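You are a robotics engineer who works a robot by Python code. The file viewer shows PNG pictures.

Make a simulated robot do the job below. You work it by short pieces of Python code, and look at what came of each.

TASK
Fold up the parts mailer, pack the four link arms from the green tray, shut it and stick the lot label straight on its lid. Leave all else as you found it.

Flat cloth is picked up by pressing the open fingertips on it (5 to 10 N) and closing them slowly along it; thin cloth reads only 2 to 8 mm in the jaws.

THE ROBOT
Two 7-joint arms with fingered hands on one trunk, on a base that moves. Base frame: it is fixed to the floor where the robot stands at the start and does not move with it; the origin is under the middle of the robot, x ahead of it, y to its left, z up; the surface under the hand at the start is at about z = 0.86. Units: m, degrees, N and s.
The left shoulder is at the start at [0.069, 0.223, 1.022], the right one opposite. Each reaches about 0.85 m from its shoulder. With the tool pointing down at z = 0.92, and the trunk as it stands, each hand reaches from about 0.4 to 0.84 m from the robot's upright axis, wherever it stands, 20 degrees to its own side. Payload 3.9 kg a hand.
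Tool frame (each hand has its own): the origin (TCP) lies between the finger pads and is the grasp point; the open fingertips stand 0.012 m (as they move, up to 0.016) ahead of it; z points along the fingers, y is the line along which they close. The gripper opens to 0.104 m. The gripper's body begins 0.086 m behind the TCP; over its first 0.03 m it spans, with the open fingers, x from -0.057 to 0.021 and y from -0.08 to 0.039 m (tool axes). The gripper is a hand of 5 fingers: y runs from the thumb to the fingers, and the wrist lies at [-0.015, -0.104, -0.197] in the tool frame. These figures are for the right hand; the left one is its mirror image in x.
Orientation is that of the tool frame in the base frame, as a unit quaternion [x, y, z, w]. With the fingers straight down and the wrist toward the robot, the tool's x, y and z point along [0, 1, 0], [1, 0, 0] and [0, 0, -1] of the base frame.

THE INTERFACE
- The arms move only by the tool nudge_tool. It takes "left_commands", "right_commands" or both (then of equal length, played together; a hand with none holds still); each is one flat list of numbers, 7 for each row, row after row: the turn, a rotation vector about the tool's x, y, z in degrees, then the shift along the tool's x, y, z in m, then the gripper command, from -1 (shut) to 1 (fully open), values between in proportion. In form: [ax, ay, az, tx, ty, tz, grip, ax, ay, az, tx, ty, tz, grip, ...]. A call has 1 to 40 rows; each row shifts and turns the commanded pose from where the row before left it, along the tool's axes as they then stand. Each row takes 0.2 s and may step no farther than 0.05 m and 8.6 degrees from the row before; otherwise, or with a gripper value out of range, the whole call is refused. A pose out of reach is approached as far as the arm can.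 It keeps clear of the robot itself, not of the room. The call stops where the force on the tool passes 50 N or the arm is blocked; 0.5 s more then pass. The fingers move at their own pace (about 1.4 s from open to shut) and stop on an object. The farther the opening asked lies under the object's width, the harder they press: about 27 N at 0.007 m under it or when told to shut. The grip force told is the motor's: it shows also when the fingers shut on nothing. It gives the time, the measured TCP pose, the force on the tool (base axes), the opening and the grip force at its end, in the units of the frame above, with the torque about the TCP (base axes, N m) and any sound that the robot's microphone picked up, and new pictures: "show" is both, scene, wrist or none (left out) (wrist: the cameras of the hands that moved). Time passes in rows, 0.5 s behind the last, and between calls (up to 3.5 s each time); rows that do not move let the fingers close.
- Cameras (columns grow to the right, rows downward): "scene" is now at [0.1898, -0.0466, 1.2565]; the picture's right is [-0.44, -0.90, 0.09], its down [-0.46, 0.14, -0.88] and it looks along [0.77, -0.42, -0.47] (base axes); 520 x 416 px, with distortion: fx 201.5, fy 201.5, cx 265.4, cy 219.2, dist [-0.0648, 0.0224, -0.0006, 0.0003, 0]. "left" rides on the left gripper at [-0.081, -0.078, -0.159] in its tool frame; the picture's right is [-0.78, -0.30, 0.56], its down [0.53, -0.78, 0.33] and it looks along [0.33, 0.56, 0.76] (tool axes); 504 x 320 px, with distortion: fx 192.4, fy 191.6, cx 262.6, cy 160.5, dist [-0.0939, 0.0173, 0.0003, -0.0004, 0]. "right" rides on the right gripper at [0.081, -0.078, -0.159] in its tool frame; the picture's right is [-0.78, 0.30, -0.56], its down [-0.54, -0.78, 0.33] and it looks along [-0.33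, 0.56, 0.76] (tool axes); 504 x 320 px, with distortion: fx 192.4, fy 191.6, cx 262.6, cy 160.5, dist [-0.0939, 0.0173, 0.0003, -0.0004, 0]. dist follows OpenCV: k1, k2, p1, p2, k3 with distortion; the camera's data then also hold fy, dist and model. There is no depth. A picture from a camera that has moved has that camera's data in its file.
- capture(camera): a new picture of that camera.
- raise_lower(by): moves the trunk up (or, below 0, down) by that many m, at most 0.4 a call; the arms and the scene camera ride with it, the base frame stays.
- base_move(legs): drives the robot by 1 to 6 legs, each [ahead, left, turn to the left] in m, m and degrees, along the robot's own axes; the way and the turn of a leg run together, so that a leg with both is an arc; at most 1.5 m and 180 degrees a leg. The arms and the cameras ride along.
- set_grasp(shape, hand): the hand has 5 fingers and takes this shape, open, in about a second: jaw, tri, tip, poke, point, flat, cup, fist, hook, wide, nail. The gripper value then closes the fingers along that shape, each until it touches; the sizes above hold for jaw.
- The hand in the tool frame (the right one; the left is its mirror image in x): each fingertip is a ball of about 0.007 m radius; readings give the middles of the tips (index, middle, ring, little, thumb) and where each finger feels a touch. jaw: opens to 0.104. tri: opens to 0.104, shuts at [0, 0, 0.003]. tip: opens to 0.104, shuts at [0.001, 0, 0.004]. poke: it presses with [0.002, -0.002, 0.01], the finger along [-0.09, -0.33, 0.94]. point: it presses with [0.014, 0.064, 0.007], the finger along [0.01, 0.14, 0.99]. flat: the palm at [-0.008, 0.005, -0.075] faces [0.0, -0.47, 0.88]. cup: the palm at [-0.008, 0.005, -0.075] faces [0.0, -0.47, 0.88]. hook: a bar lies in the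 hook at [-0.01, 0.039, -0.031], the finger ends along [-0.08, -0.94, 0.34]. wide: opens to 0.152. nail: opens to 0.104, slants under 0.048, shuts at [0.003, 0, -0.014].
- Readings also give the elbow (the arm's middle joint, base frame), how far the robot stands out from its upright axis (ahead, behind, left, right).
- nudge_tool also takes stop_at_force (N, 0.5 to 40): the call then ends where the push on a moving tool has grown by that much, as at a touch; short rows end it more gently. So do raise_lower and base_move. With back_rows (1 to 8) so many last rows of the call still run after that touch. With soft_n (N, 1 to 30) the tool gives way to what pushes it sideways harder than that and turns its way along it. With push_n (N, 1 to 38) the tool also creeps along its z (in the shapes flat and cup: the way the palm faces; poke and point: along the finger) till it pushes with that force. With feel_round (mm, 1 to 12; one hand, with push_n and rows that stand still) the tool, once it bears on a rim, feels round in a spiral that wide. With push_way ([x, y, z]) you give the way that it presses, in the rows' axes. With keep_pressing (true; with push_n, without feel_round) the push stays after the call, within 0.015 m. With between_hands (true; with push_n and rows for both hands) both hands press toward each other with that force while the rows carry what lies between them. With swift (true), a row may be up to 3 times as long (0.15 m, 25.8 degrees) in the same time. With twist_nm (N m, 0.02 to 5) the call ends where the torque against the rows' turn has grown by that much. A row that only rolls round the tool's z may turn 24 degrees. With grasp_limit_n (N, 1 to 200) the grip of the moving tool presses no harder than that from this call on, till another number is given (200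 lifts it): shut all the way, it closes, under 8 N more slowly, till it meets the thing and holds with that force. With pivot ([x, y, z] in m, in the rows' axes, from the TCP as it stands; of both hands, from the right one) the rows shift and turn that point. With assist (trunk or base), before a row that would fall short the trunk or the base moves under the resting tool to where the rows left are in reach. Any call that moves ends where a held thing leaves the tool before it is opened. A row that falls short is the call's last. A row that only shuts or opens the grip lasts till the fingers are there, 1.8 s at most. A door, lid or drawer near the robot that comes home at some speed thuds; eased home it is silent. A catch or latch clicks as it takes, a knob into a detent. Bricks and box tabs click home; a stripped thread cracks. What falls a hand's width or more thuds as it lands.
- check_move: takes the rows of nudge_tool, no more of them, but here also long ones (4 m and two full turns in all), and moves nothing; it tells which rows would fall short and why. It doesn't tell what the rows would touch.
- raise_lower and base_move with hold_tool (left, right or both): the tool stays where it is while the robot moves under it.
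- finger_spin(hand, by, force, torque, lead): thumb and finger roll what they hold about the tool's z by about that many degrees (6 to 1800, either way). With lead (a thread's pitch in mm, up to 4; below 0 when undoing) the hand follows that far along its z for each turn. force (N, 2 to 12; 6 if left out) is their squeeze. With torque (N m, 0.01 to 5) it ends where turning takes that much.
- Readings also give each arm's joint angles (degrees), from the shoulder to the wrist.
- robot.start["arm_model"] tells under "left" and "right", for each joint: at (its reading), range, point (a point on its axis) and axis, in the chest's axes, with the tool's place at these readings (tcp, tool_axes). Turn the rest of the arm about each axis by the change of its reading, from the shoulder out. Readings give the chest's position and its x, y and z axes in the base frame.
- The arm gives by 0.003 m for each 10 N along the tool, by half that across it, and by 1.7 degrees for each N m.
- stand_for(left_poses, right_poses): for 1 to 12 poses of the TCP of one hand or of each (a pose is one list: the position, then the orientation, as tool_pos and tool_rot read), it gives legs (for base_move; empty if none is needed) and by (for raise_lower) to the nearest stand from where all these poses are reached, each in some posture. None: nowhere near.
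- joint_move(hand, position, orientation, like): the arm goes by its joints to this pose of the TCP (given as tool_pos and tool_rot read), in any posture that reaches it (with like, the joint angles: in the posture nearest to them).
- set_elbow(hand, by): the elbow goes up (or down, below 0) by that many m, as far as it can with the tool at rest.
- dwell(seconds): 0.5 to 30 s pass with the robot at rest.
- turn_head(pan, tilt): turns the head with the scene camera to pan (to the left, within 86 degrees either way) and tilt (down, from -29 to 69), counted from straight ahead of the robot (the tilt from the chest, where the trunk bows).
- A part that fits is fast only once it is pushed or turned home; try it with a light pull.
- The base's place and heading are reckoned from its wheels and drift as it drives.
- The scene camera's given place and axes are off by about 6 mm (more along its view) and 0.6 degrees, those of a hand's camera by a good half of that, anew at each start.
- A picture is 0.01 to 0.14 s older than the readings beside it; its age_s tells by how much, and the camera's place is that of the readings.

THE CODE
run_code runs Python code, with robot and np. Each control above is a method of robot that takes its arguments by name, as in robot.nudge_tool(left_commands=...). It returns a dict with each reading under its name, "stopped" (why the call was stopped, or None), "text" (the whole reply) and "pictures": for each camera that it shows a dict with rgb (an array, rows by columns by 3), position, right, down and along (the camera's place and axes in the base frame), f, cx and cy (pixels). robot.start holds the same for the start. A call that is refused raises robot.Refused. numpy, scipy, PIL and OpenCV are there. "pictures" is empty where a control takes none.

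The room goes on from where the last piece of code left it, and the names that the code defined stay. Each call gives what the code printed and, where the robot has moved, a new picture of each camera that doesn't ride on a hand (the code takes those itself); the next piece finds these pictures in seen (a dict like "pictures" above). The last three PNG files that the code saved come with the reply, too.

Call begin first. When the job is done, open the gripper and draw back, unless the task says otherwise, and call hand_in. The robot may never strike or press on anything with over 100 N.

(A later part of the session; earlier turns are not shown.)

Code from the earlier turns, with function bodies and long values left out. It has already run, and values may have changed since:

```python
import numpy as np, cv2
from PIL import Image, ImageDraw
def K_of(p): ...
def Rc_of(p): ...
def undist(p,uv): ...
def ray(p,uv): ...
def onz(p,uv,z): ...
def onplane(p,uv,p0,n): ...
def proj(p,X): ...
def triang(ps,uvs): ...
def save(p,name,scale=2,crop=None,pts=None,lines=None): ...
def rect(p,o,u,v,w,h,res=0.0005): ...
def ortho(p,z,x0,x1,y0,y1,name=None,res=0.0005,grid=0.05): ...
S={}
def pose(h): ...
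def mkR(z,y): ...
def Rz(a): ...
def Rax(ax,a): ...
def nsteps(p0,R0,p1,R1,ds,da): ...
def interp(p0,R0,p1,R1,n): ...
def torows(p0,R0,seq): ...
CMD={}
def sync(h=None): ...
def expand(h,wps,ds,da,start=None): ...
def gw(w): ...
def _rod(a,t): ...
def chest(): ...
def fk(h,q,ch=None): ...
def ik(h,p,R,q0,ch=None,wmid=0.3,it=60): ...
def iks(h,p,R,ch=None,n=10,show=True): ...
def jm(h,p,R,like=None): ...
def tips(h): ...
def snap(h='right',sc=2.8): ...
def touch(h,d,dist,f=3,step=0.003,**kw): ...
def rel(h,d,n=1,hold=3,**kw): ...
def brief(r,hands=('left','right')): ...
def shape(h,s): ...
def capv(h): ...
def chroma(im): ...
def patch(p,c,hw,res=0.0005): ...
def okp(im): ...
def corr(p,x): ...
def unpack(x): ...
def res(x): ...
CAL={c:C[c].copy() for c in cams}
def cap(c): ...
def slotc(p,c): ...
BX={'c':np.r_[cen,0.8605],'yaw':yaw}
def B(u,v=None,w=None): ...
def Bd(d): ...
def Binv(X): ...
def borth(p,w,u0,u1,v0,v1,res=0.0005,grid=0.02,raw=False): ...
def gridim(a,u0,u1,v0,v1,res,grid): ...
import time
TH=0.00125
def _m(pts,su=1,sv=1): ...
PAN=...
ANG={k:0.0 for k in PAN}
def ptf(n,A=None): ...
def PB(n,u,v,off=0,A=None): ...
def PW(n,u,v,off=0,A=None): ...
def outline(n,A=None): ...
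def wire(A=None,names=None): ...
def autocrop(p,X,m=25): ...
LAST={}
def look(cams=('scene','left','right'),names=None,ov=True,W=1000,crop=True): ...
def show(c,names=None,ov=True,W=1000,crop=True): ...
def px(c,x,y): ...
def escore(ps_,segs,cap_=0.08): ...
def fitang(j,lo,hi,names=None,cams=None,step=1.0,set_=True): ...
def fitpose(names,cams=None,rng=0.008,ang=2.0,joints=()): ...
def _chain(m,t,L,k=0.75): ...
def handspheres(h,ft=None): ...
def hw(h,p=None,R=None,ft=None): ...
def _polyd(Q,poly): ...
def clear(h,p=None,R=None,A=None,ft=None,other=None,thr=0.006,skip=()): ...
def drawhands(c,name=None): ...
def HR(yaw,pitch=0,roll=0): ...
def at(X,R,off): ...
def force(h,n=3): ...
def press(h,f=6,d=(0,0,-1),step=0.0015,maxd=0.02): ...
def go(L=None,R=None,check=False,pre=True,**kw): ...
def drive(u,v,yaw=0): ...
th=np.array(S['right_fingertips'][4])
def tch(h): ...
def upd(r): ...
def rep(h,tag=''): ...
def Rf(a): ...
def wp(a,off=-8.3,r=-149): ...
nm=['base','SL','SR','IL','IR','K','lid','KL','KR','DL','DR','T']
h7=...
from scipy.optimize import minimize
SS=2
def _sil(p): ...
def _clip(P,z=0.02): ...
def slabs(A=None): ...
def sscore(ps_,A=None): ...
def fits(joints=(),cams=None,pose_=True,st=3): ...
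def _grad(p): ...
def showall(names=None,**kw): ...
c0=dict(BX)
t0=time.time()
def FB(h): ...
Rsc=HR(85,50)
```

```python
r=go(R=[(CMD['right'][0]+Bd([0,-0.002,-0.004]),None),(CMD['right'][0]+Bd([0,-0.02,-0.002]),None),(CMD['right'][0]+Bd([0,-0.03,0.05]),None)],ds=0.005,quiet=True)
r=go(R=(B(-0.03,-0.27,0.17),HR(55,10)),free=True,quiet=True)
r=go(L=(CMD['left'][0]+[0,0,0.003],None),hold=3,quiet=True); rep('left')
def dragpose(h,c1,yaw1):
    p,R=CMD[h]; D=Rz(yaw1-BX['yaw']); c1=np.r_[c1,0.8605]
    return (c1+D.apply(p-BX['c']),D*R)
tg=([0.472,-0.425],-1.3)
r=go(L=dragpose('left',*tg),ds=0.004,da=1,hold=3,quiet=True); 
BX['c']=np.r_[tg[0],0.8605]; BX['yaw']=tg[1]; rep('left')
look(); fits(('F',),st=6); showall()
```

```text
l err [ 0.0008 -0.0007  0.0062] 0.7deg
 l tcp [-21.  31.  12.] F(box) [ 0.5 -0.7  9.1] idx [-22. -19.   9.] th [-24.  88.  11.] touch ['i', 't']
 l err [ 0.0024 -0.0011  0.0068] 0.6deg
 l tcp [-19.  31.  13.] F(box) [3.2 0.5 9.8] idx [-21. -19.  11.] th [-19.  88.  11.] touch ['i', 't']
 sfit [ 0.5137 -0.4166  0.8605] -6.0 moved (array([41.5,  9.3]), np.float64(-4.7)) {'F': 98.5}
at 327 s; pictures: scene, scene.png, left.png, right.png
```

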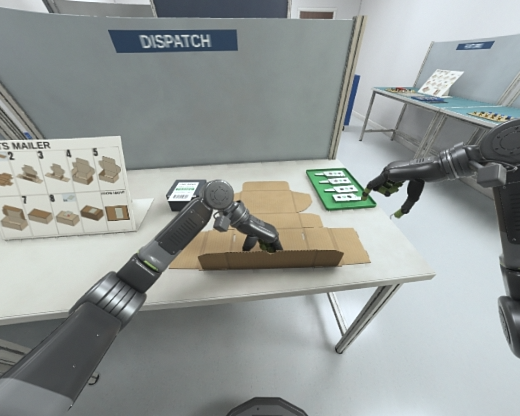

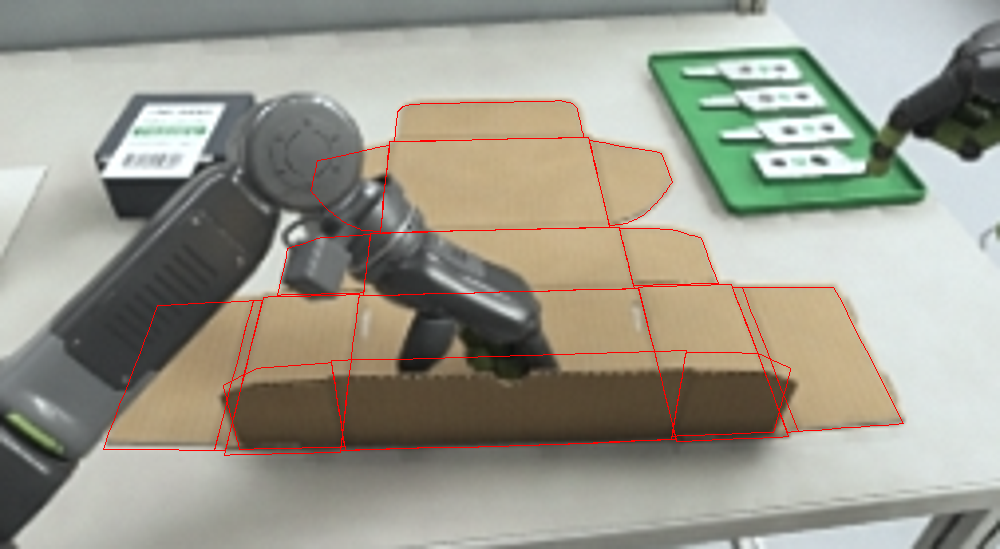

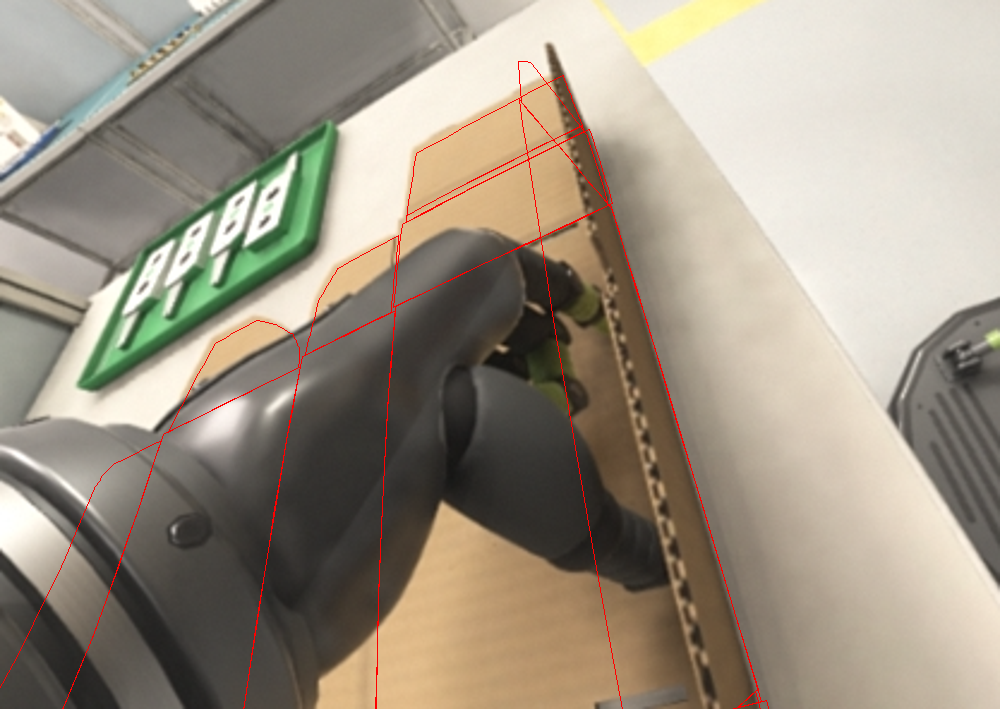

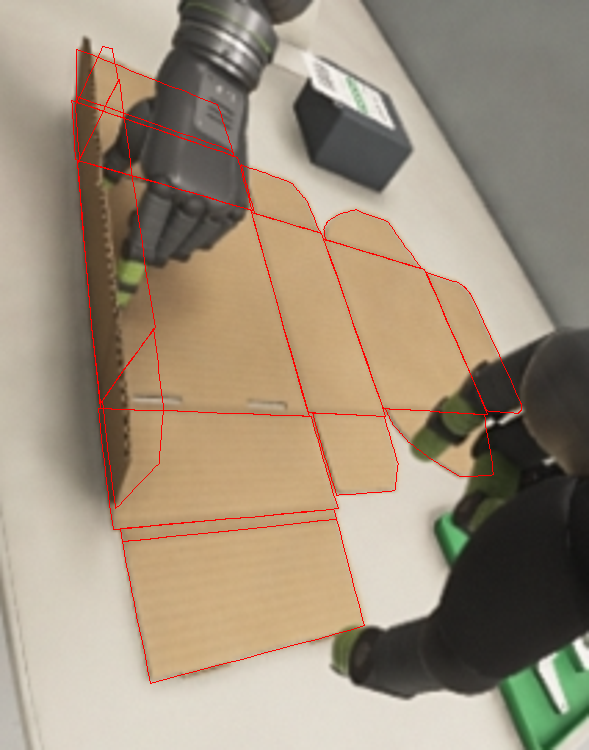

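```python
ANG['F']=90
r=go(L=[(CMD['left'][0]+Bd([0,0,0.012]),None),(CMD['left'][0]+Bd([0.03,0,0.04]),None),(B(0.0,0.02,0.09),HR(-90))],ds=0.008,free=True,quiet=True)
shape('left','wide'); print(S['left_fingertips'],S['left_gripper_width'])
look(); fits(); fitang('F',80,100,['F','FL','FR'],step=0.5); showall()
```

```text
[[-0.0054, 0.0816, -0.0142], [0.0111, 0.0812, -0.0121], [0.0274, 0.0744, -0.0105], [0.046, 0.0712, -0.0298], [0.0009, -0.0824, -0.0145]] 0.1511
 sfit [ 0.5063 -0.4172  0.8605] -4.17 moved (array([-7.3, -1.3]), np.float64(1.83)) {}
 fit F [(88.5, 1.07)]
at 333 s; pictures: scene, scene.png, left.png, right.png
```

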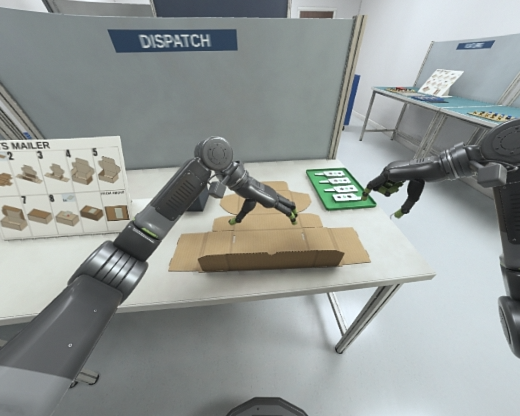

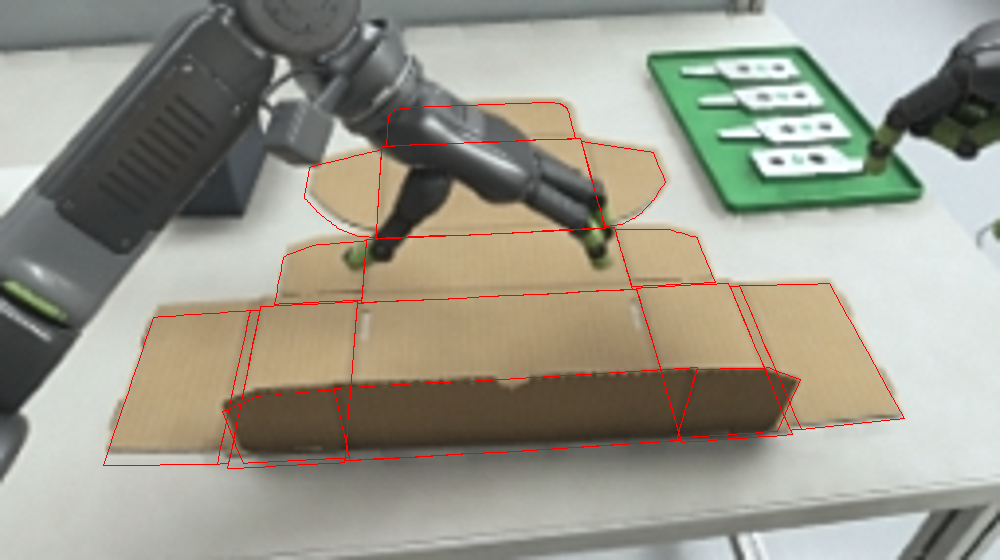

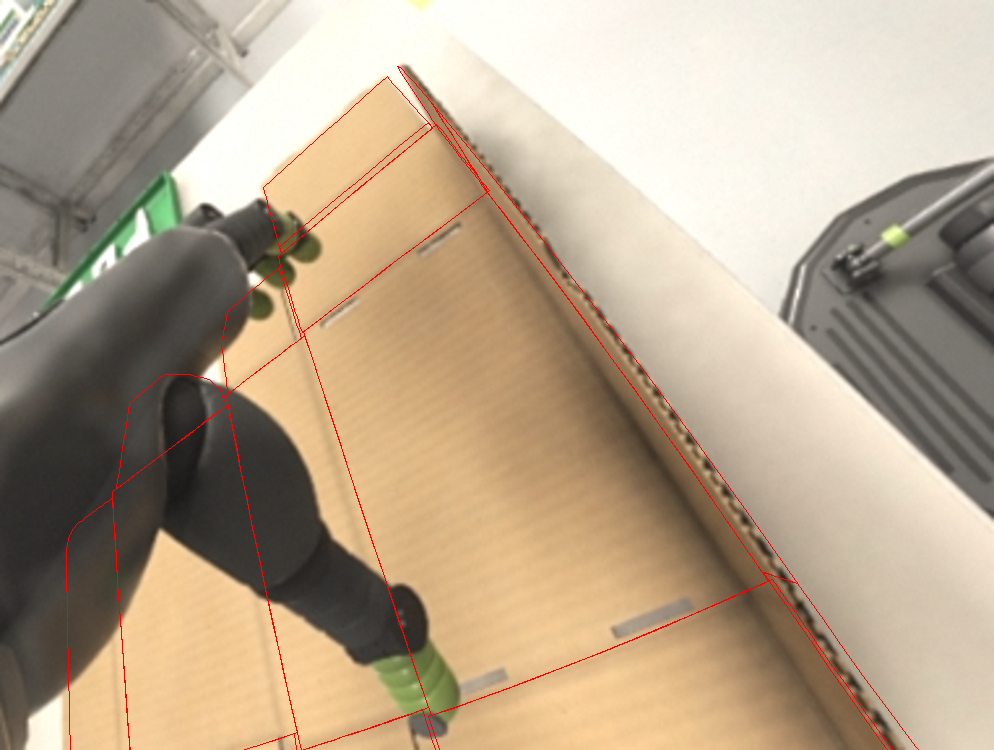

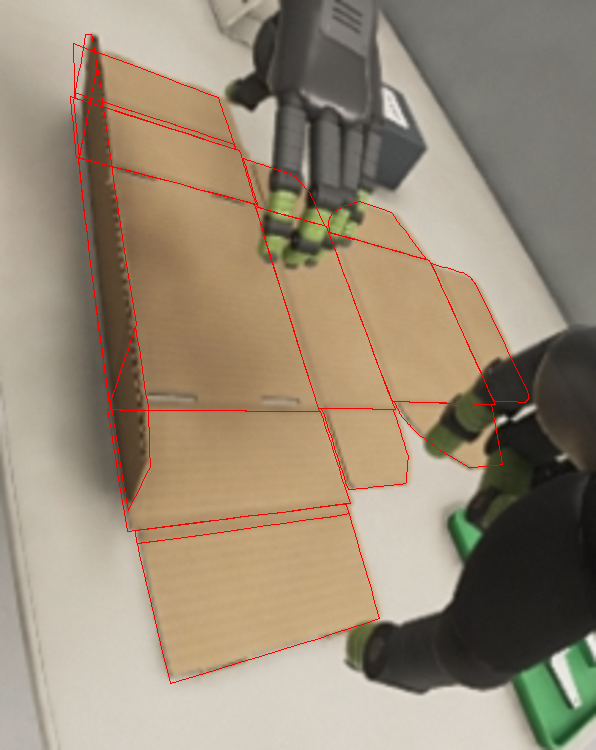

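```python
ims=[]
for c in LAST:
    m,_=_sil(LAST[c]); ims.append(cv2.resize(((m+1)*127).astype(np.uint8),(504,320)))
Image.fromarray(np.hstack(ims)).save('a.png')
p=LAST['left']; a=p['rgb'].astype(float)
for (x,y) in [(330,100),(300,160),(420,150),(450,60),(280,250),(300,40)]: print(a[y,x],(a[y,x,0]-a[y,x,2])/a[y,x].sum())
fits(('F',),cams=['scene','right'],st=5); show('scene'); show('left')
```

```text
[206. 194. 173.] 0.05759162303664921
[189. 151. 109.] 0.17817371937639198
[236. 230. 220.] 0.023323615160349854
[241. 234. 224.] 0.024320457796852647
[219. 181. 132.] 0.16353383458646617
[254. 254. 248.] 0.007936507936507936
 sfit [ 0.5115 -0.4161  0.8605] -5.27 moved (array([5.1, 1.5]), np.float64(-1.09)) {'F': 84.9}
at 333 s; pictures: a.png, scene.png, left.png
```

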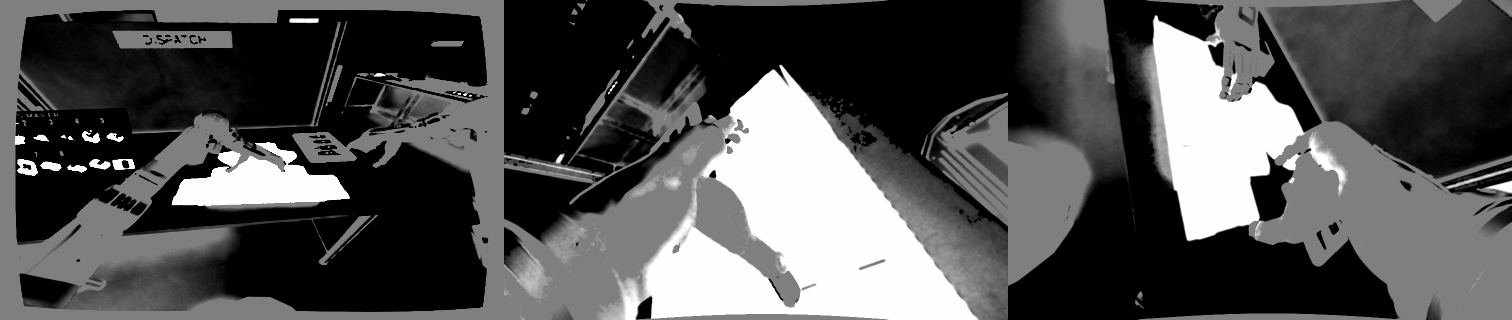

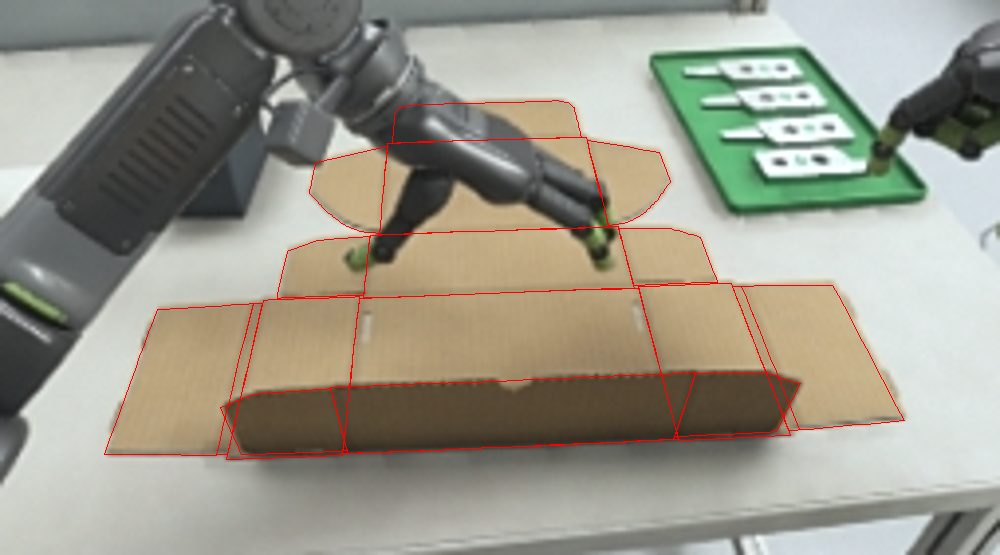

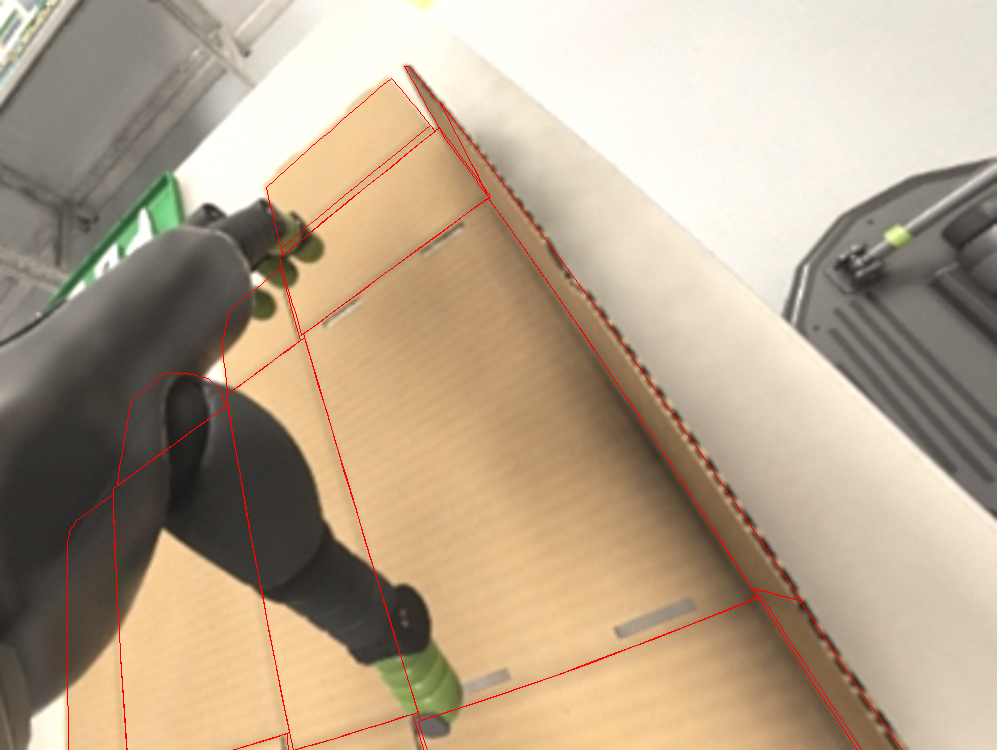

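```python
h8 = r'''
def _sil(p):
    if 'sil' not in p:
        H,W=p['rgb'].shape[:2]; K=K_of(p); K2=K.copy(); K2[:2]*=SS*0.9; K2[0,2]=(K[0,2]+.5)*SS-.5; K2[1,2]=(K[1,2]+.5)*SS-.5
        m1,m2=cv2.initUndistortRectifyMap(K,np.asarray(p['dist'],float),None,K2,(W*SS,H*SS),cv2.CV_32FC1)
        a=cv2.remap(np.asarray(p['rgb']).astype(np.float32),m1,m2,cv2.INTER_LINEAR); a=cv2.GaussianBlur(a,(0,0),1)
        v=a.mean(2); ch=(a[...,0]-a[...,2])/(3*v+1); g=(a[...,1]-a[...,0])/(3*v+1)
        t0=0.055 if W==520 else 0.075
        cb=np.clip((ch-t0)/0.04,0,1)*(g<-0.02)*(v>35)
        bright=np.clip((v-60)/30,0,1)*(v>0)
        m=(cb-(1-cb)*bright).astype(np.float32); Rc=Rc_of(p)
        for P,r in p.get('occ',[]):
            c=(P-p['position'])@Rc
            for ci,ri in zip(c,r):
                if ci[2]>ri+0.005:
                    uv=ci[:2]/ci[2]*[K2[0,0],K2[1,1]]+K2[:2,2]; q=(ri+0.002)*K2[0,0]*np.linalg.norm(ci)/ci[2]**2
                    if np.abs(uv).max()<5000: cv2.circle(m,(int(uv[0]),int(uv[1])),int(q),0,-1)
        p['sil']=(m,K2)
    return p['sil']
def occl(c):
    out=[]
    for h in ('left','right'):
        P,r,n=hw(h); k=np.array([not(h==c and x in('cam','wrist')) for x in n]); out.append((P[k],r[k]))
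        if h!=c:
            pts=fk(h,S[h+'_joint angles'])[2]; out.append((np.linspace(pts[3],pts[5],14),np.full(14,0.042)))
    return out
def cap(c):
    p=corr(robot.capture(camera=c)['pictures'][c],CAL[c]); p['occ']=occl(c); return p
def look(cams=('scene','left','right'),names=None,ov=True,W=1000,crop=True):
    LAST.clear()
    for c in cams:
        p=LAST[c]=cap(c); show(c,names,ov,W,crop)
'''
open('h8.py','w').write(h8); exec(h8)
shape('left','tip')
RL=HR(-90,0,-15)
w=[(B(-0.04,0.01,0.05),RL),(B(-0.055,0.01,0.016),RL),(B(-0.068,0.01,0.016),RL)]
for p_,R_ in w: print(clear('left',p_,R_))
r=go(L=w,ds=0.008,quiet=True,free=True)
tg=([0.470,-0.425],-1.3)
r=go(L=dragpose('left',*tg),ds=0.003,da=1,hold=3,quiet=True); 
BX['c']=np.r_[tg[0],0.8605]; BX['yaw']=tg[1]; rep('left')
r=go(L=[(B(-0.05,0.01,0.02),RL),(B(-0.02,0.02,0.12),HR(-70))],ds=0.01,quiet=True,free=True)
look(); fits(('F',),st=6); showall()
```

```text
{}
{'base': '3 index3', 'table': '5 index3'}
{'base': '3 index3', 'F': '0 thumb3', 'table': '5 index3'}
 l tcp [-67.  12.  17.] F(box) [ 0.2  0.2 -0. ] idx [-68. -45.  14.] th [-68.  71.  16.] touch ['t']
 sfit [ 0.4695 -0.4248  0.8605] -1.41 moved (array([-0.5,  0.2]), np.float64(-0.11)) {'F': 85.9}
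at 346 s; pictures: scene, scene.png, left.png, right.png
```

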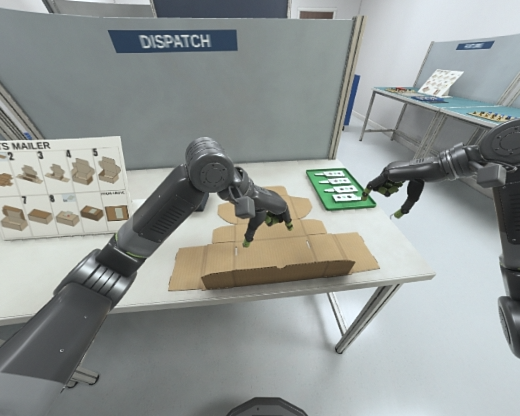

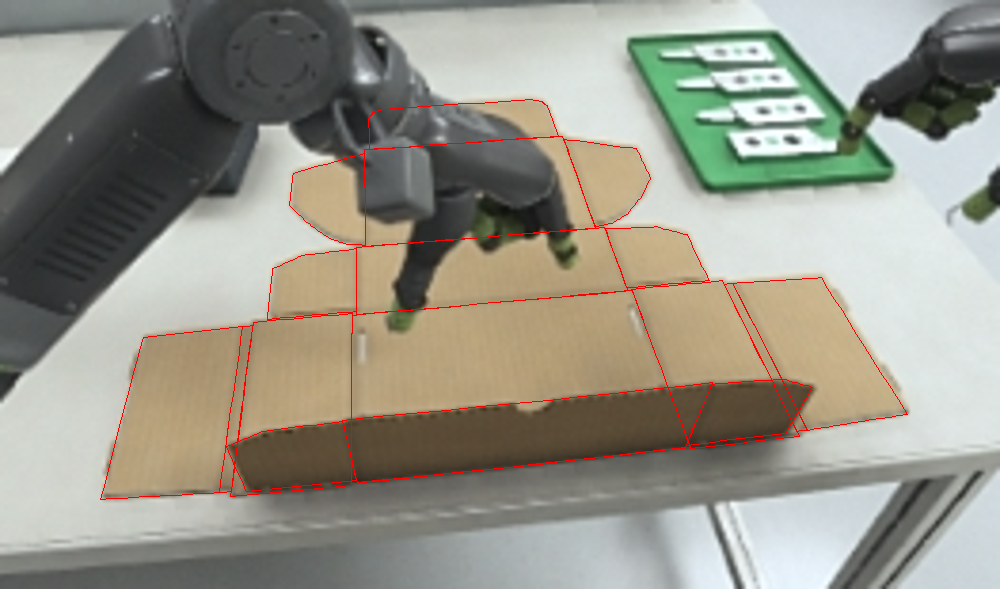

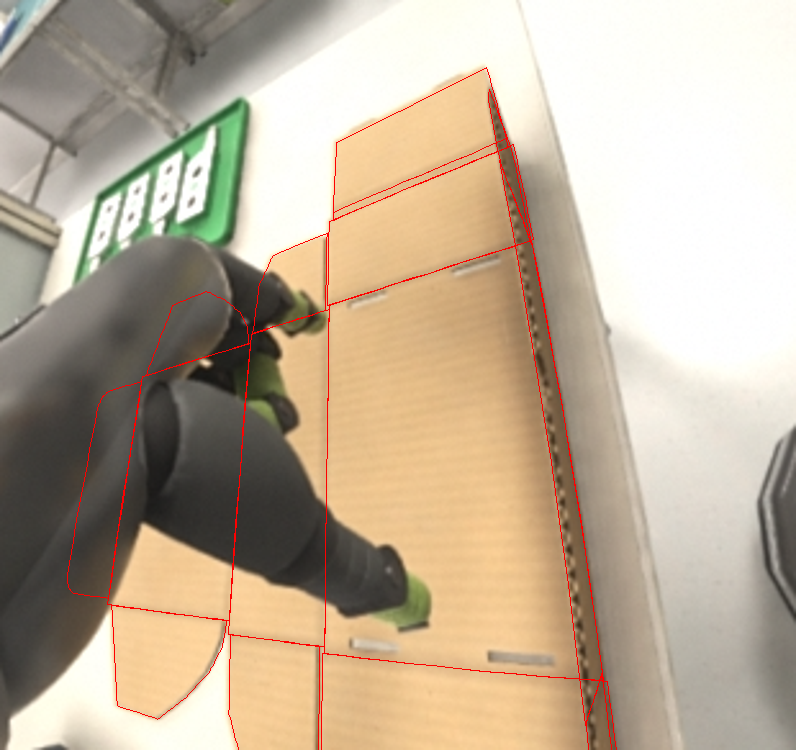

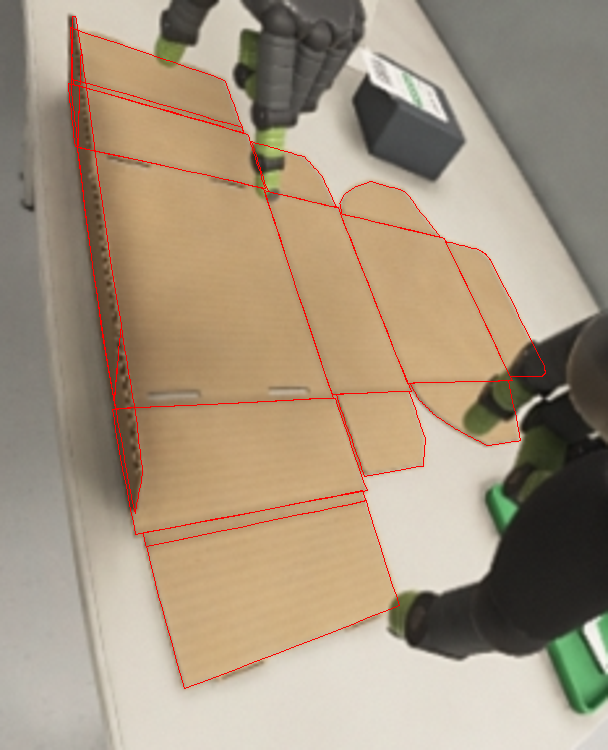

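```python
r=go(L=(B(-0.06,0.16,0.19),HR(-50)),R=(B(-0.06,-0.16,0.19),HR(35)),free=True,quiet=True)
shape('right','hook'); print(S['right_fingertips'])
print(S['left_elbow'],S['right_elbow'])
drive(-0.45,0)
print(S['left_elbow'],S['right_elbow'],S['stands out'],S['chest position'])
upd(robot.turn_head(pan=0,tilt=62)); p=cap('scene'); save(p,'a.png',2)
upd(robot.turn_head(pan=0,tilt=35))
```

```text
[[0.0086, 0.0355, -0.0147], [-0.011, 0.0387, -0.0079], [-0.0286, 0.0332, -0.0149], [-0.0483, 0.0251, -0.0284], [0.0502, 0.0489, -0.0417]]
[0.3254, 0.0468, 1.0476] [0.1827, -0.811, 1.0326]
 drove None [0.0234, -0.4091, -1.0] [-0.4464  0.0047 -0.0005]
[0.316, 0.0108, 1.0467] [0.2858, -0.8561, 1.0303] [0.541, 0.402, 0.505, 0.52] [0.0219, -0.4106, 1.1134]
at 354 s; pictures: scene, a.png
```

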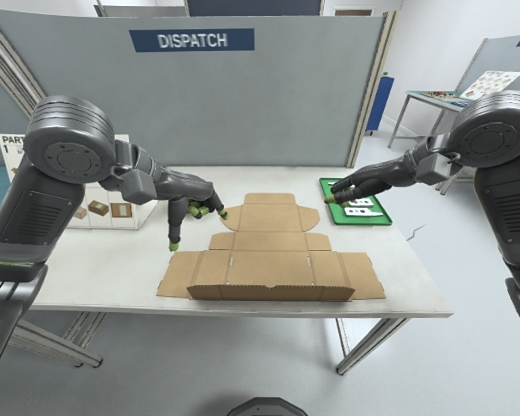

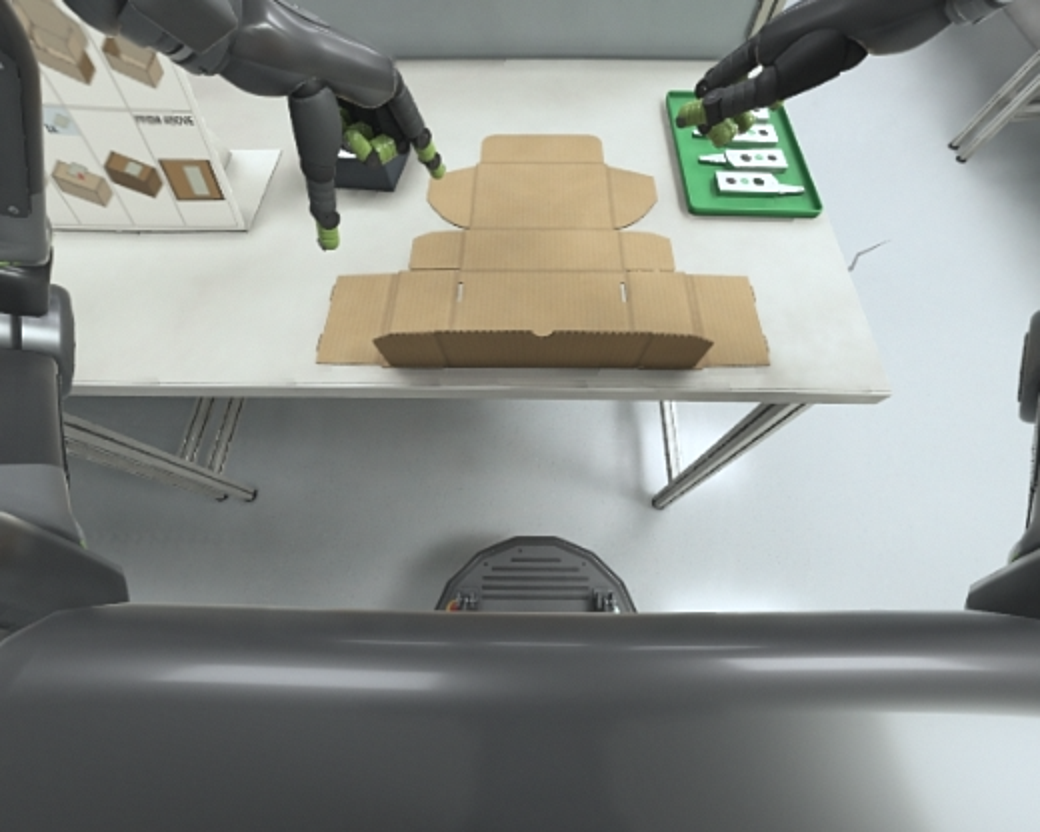

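```python
Rv=HR(125,35)
iks('right',B(-0.08,-0.20,0.13),Rv,n=0)
try:
    r=go(R=(B(-0.08,-0.20,0.13),Rv),free=True,quiet=True)
except RuntimeError as e: print(e)
p=cap('right'); x,y,_=S['robot x, y, heading']
L=[(np.array([x+d,y,0.5]),np.array([x+d,y,1.1])) for d in (0.0,0.1,0.2)]+[(np.array([x,y,0.86]),np.array([x+0.35,y,0.86]))]
save(p,'a.png',2.5,lines=L)
```

```text
right [  60.   50.  -40.   90.  143. -105.  -73.] margin 10 elbow [ 0.24 -0.88  1.  ]
at 357 s; pictures: scene, a.png
```

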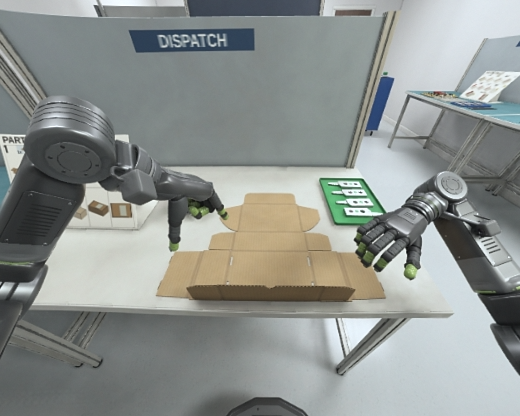

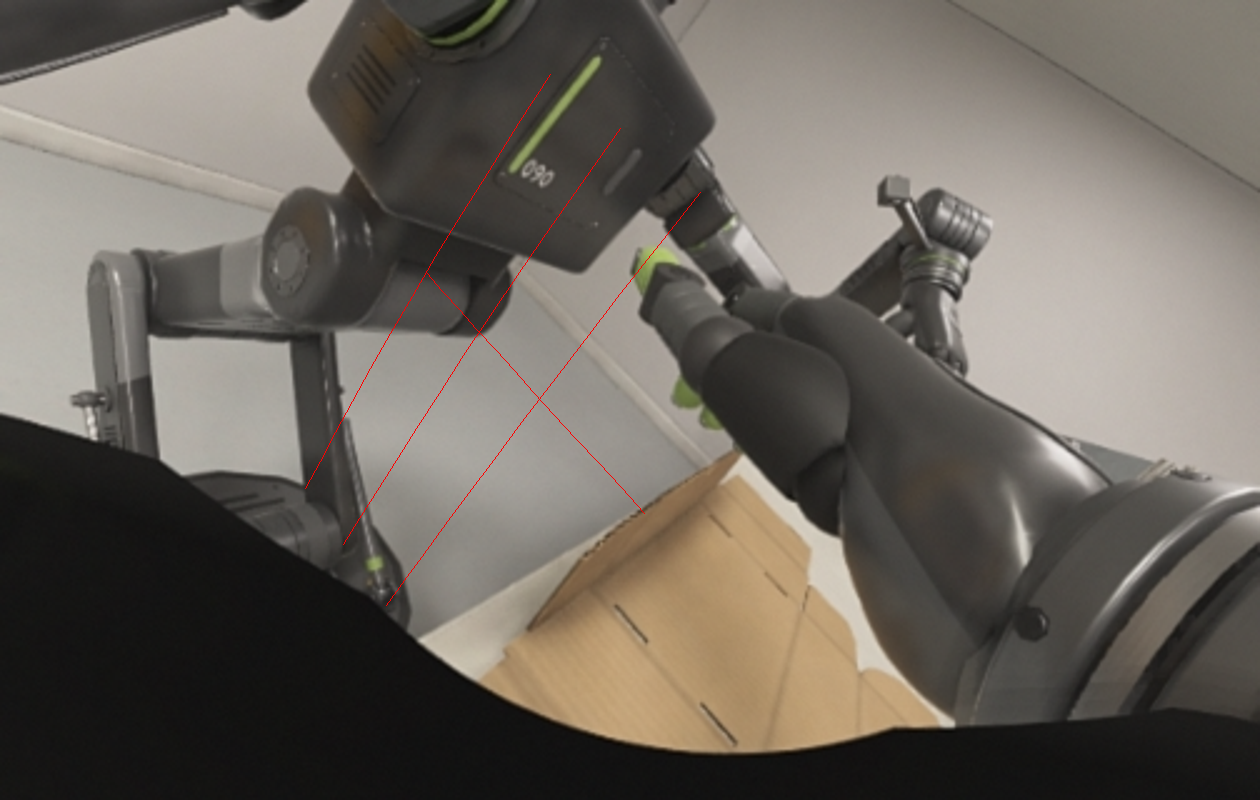

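```python
r=go(R=(B(-0.04,-0.16,0.19),HR(35)),free=True,quiet=True)
drive(-0.33,0)
r=go(L=(B(0.12,0.12,0.15),HR(-55)),R=(B(0.16,-0.14,0.14),HR(20)),free=True)
upd(robot.turn_head(pan=0,tilt=38))
look(); fits(('F',)); showall()
mid=np.array(S['right_fingertips'][1])
Lh=(B(0.245,0.075,0.012),HR(-75))
print('left',clear('left',*Lh)); iks('left',*Lh,n=0)
def wt(a,off=-8.3,r=376):
    R=HR(0,np.interp(a,[0,40,110],[0,0,10])); return (at(PW('T',r,-55,off,{'T':a}),R,mid),R)
R=HR(0,0); w0=(at(B(0.395,-0.055,0.009),R,mid),R); print(clear('right',*w0,other=Lh,thr=0.01)); iks('right',*w0,n=0)
for a in (20,45,70,90,115): print(a,clear('right',*wt(a),A={'T':a},other=Lh,thr=0.01),clear('left',*Lh,A={'T':a}))
```

```text
drove None [0.1324, -0.4198, -1.4] [-0.3371 -0.0033 -0.0005]
 l err [-0.0012  0.0009  0.0008] 0.4deg
 r err [-0.0022 -0.0003  0.0006] 0.2deg
t=363.6 stopped=None
 l p=[ 0.5912 -0.3069  1.0113] F=[-0.5  0.6  0.2] w=0.1017 gf=0.0 q=[ 72.  39. -39. 113.  79. -92.   7.]
 r p=[ 0.6238 -0.569   1.0011] F=[-0.3  0.1 -0.2] w=0.0402 gf=0.1 q=[ 79.  41. -52. 115.  62. -93.  42.]
 sfit [ 0.4674 -0.4254  0.8605] -1.38 moved (array([-2.1, -0.7]), np.float64(0.03)) {'F': 87.3}
left {'lid': '0 index3', 'DL': '1 thumb3', 'table': '2 index3'}
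left [ 75.  26. -62.  73.  88. -72. -37.] margin 43 elbow [ 0.47 -0.07  1.01]
{'T': '5 middle3', 'table': '2 middle3', 'hand': '7 cam/palm'}
right [ 81.   9. -72.  56.  43. -69.  48.] margin 32 elbow [ 0.48 -0.68  1.04]
20 {'T': '-7 ring3', 'table': '10 middle3', 'hand': '10 cam/palm'} {'lid': '0 index3', 'DL': '1 thumb3', 'table': '2 index3'}
45 {'T': '-7 ring3'} {'lid': '0 index3', 'DL': '1 thumb3', 'table': '2 index3'}
70 {'T': '-7 ring3'} {'lid': '0 index3', 'DL': '1 thumb3', 'table': '2 index3'}
90 {'T': '-6 ring3'} {'lid': '0 index3', 'T': '5 little1', 'DL': '1 thumb3', 'table': '2 index3'}
115 {'T': '-4 ring3'} {'lid': '0 index3', 'T': '-11 ring1', 'DL': '1 thumb3', 'table': '2 index3'}
at 365 s; pictures: scene, scene.png, left.png, right.png
```

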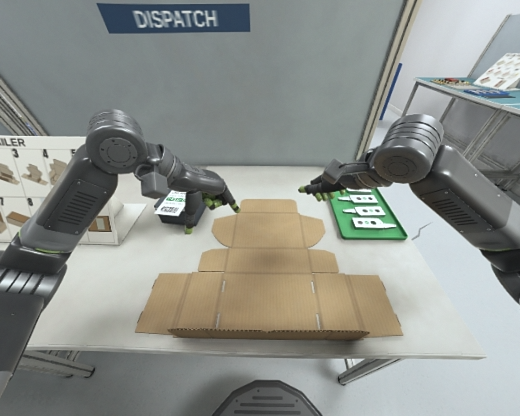

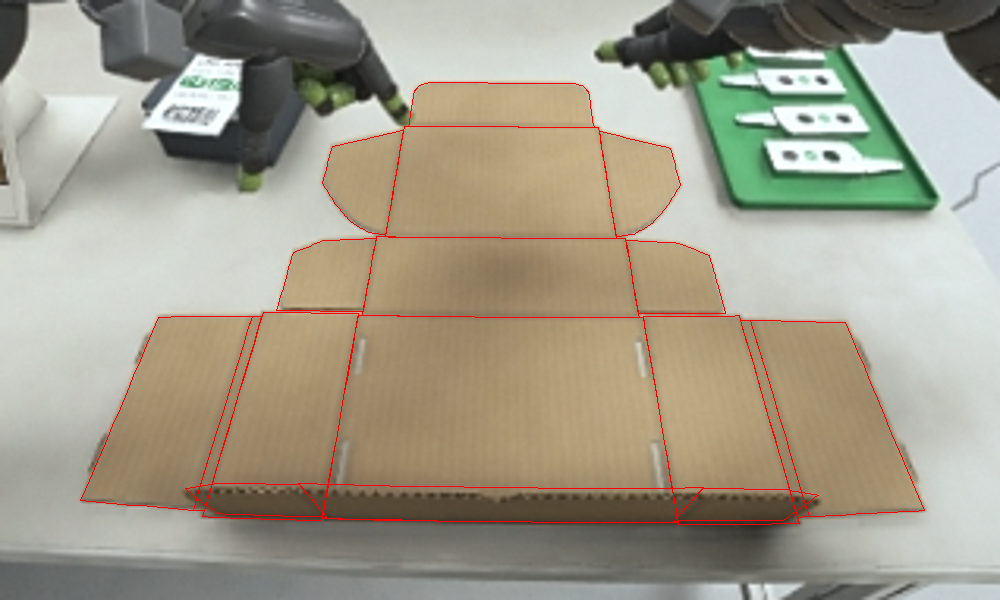

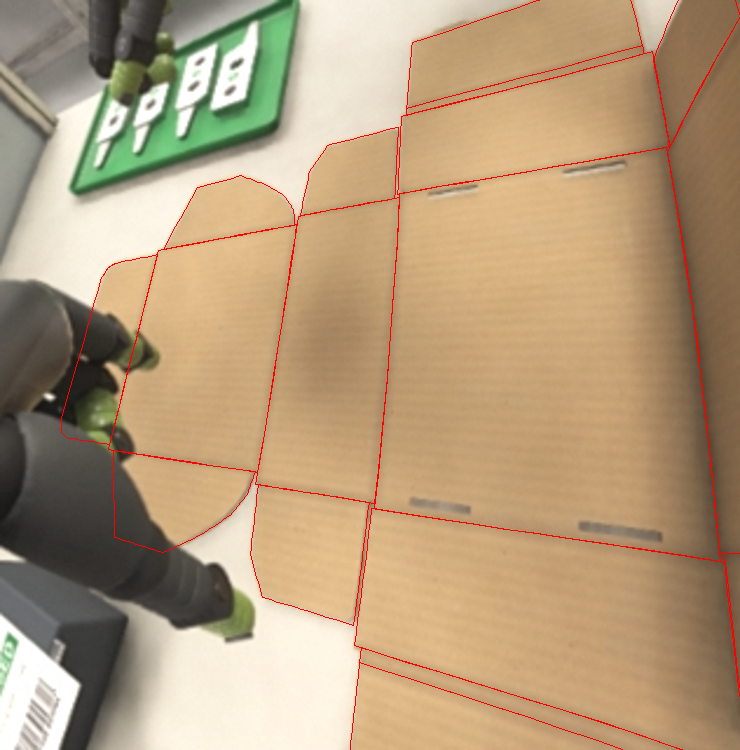

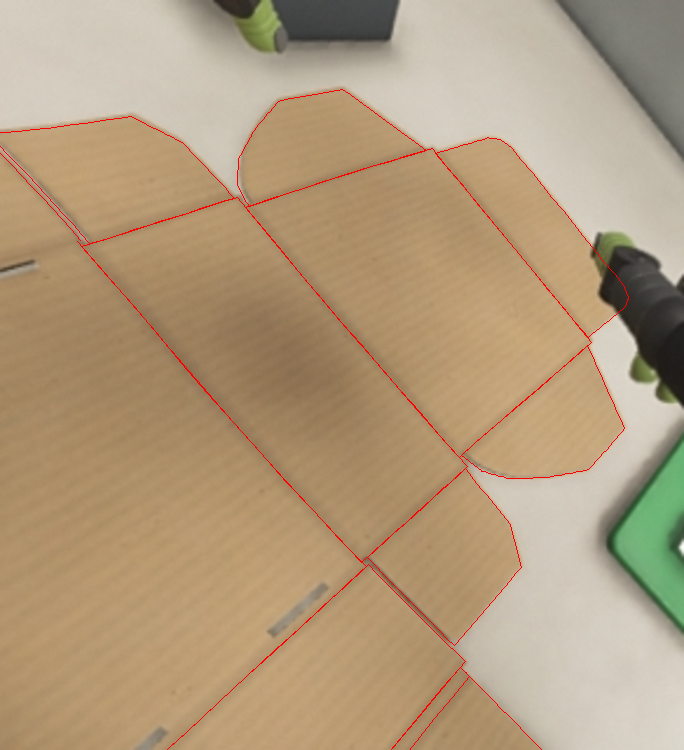

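```python
Lh=(B(0.228,0.075,0.012),HR(-62,0,8))
print('left',clear('left',*Lh,A={'T':115})); iks('left',*Lh,n=0)
ir=(np.array(S['right_fingertips'][0])+S['right_fingertips'][2])/2
def wt(a,off=-8.3,r=376):
    R=HR(0,np.interp(a,[0,40,110],[0,0,10])); return (at(PW('T',r,-55,off,{'T':a}),R,ir),R)
R=HR(0,0); w0=(at(B(0.397,-0.055,0.009),R,mid),R); print(clear('right',*w0,other=Lh,thr=0.01))
for a in (20,45,70,90,115): print(a,clear('right',*wt(a),A={'T':a},other=Lh,thr=0.01))
```

```text
left {'lid': '0 index3', 'T': '-3 little1', 'DL': '1 thumb3', 'table': '2 index3'}
left [ 72.  32. -63.  91.  70. -66. -13.] margin 49 elbow [ 0.45 -0.04  1.  ]
{'T': '6 ring3', 'table': '2 middle3'}
20 {'T': '-1 ring3', 'table': '5 middle3', 'hand': '10 cam/palm'}
45 {'T': '-1 ring3'}
70 {'T': '-1 ring3'}
90 {'T': '-1 ring3'}
115 {'T': '-1 ring3'}
at 365 s; pictures: none, as the robot has not moved
```

```python
Lh=(B(0.220,0.075,0.012),HR(-62,0,8))
r=go(L=[(Lh[0]+[0,0,0.05],Lh[1]),(Lh[0]+[0,0,0.004],Lh[1])],free=True,ds=0.02,quiet=True)
press('left',12); rep('left')
r=go(R=[(w0[0]+[0,0,0.06],w0[1]),(w0[0]+[0,0,0.006],w0[1])],free=True,ds=0.02,quiet=True)
press('right',1.5,step=0.001)
def scoop(h,d,f=4,maxd=0.024,step=0.002,k=0):
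    d=np.array(d,float); d/=np.linalg.norm(d); s=0; dz=0
    while s<maxd:
        r=go(**{h[0].upper():(CMD[h][0]+Bd(d*step)+[0,0,dz],None)},hold=3,quiet=True); s+=step
        F=FB(h); dz=float(np.clip((F[2]-2.2)*0.0003,-0.0006,0.001))
        print('  s %.0f'%(s*1000),'F',np.round(F,1),'tip',np.round(Binv(tips(h)[k])*1000),[ 'imrlt'[i] for i,t in enumerate(S.get(h+'_touch') or []) if t is not None])
        if -F@d>f: return True
    return False
scoop('right',[-1,0,0],k=1)
look(names=['T','lid'])
```

```text
l err [-0.0003 -0.0017  0.0043] 0.6deg
 l err [ 0.     -0.0015  0.006 ] 0.7deg
 l err [ 0.0001 -0.0014  0.0075] 0.7deg
 l err [ 0.0001 -0.0018  0.0082] 0.9deg
 press left went 0.0120 F [-0.35  0.84 12.2 ] p(box) [0.2202 0.0727 0.0113] [[-0.0035, 0.0568, 0.0101], None, None, None, [-0.0053, -0.0619, 0.0081]]
 l tcp [220.  73.  11.] F(box) [-0.4  0.8 12.2] idx [244.  27.   8.] th [193. 122.   9.] touch ['i', 't']
 press right went 0.0110 F [-0.73 -0.42  1.84] p(box) [ 0.3603 -0.0427 -0.0038] [None, [-0.01, 0.032, -0.0034], None, None, None]
  s 2 F [0.2 0.  2.9] tip [396. -54.   7.] ['m']
 r err [0.0015 0.0007 0.0037] 0.3deg
  s 4 F [ 0.9 -0.3  2.4] tip [394. -53.   6.] ['m']
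  s 6 F [0.4 0.1 0.3] tip [392. -55.   7.] ['m']
 r err [-0.0003  0.0018  0.004 ] 0.3deg
  s 8 F [ 0.7 -0.1  2.7] tip [389. -53.   8.] ['m']
  s 10 F [ 0.4 -0.6  1.8] tip [387. -54.   6.] ['m']
 r err [0.0007 0.0004 0.0053] 0.2deg
  s 12 F [ 2.2 -0.2  2.7] tip [387. -54.   8.] ['m']
  s 14 F [ 5.2 -0.6  2.3] tip [385. -54.   6.] ['m']
at 410 s; pictures: scene, scene.png, left.png, right.png
```

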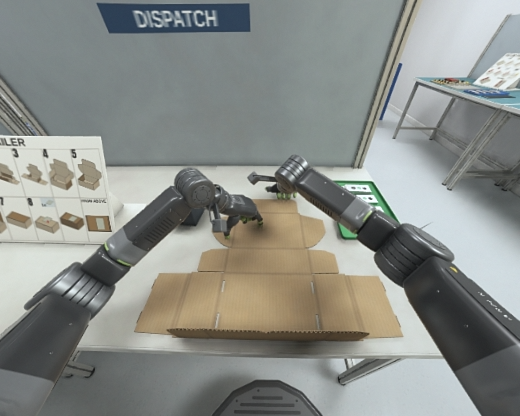

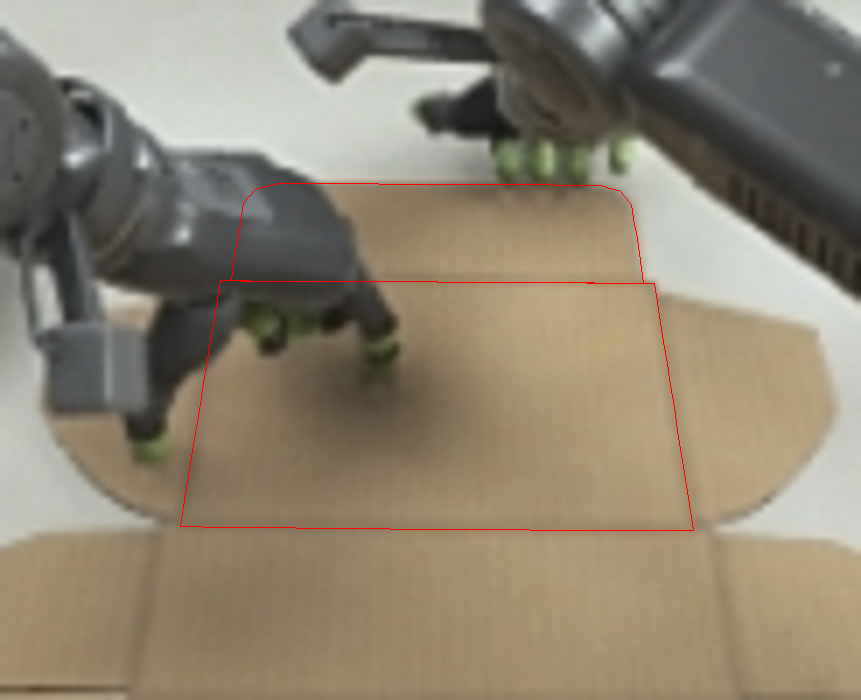

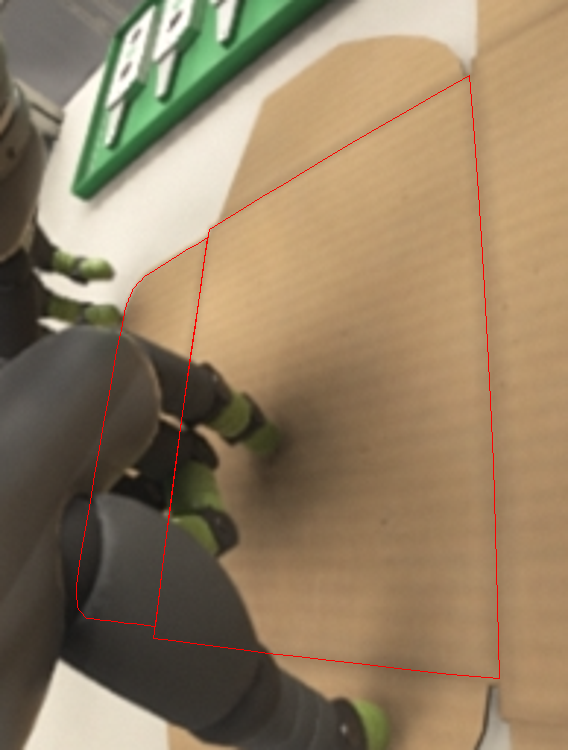

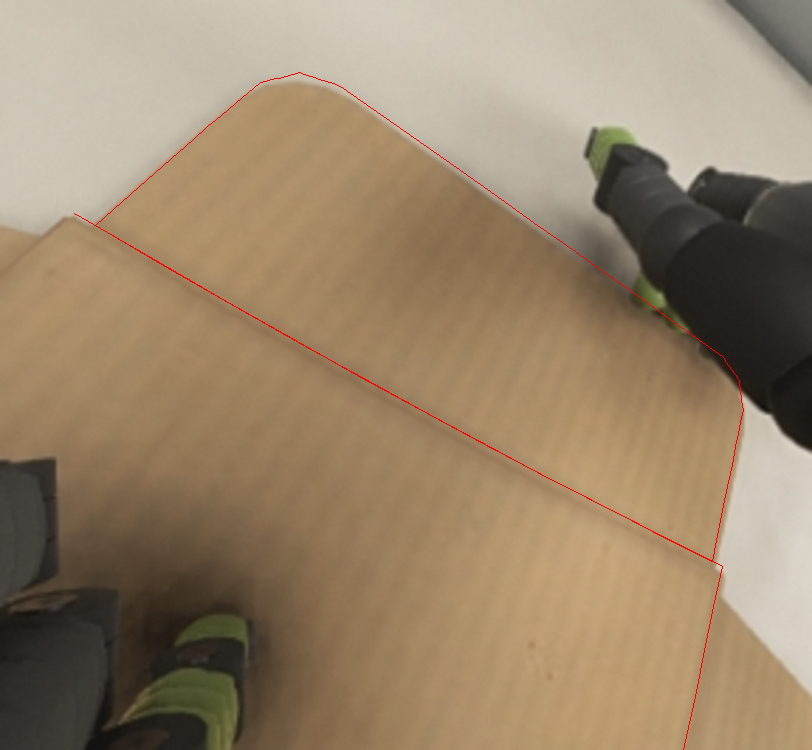

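```python
def arcpose(h,hinge,axis,a,off,rot=0.5,dr=0,lift=0,start=None):
    "turn the commanded tip (tool offset off) about a hinge (box frame) by a degrees; the hand turns by rot*a"
    p,R=start or CMD[h]; X=p+R.apply(off); H=B(hinge); ax=Bd(axis); d=X-H; dp=d-ax*(d@ax); d=d+dp/np.linalg.norm(dp)*dr
    X1=H+Rax(ax,a).apply(d)+[0,0,lift]; R1=Rax(ax,a*rot)*R; return (at(X1,R1,off),R1)
st=CMD['right']
for seg in ([3,6],[10,14],[21,28]):
    r=go(R=[arcpose('right',[0.307,0,0.001],[0,-1,0],a,mid,0.5,lift=0.003,start=st) for a in seg],ds=0.002,da=2,hold=3,quiet=True); rep('right',str(seg[-1])); print(np.round(Binv(tips('right')[1])*1000))
look(names=['T','lid']); fitang('T',0,50); showall(['T','lid'])
```

```text
6 r tcp [347. -44.   2.] F(box) [ 4.4  0.1 -0.5] idx [379. -37.  20.] th [393.   5.  47.] touch ['m']
[383. -55.  14.]
14 r tcp [345. -44.  12.] F(box) [-0.1 -0.2 -0.1] idx [375. -36.  32.] th [387.   5.  59.] touch []
[379. -54.  28.]
28 r tcp [340. -43.  24.] F(box) [0.  0.  0.3] idx [368. -35.  47.] th [377.   6.  76.] touch []
[372. -53.  43.]
 fit T [(0.0, 1.01), (25.0, 0.27), (41.0, 0.11)]
at 422 s; pictures: scene, scene.png, left.png, right.png
```

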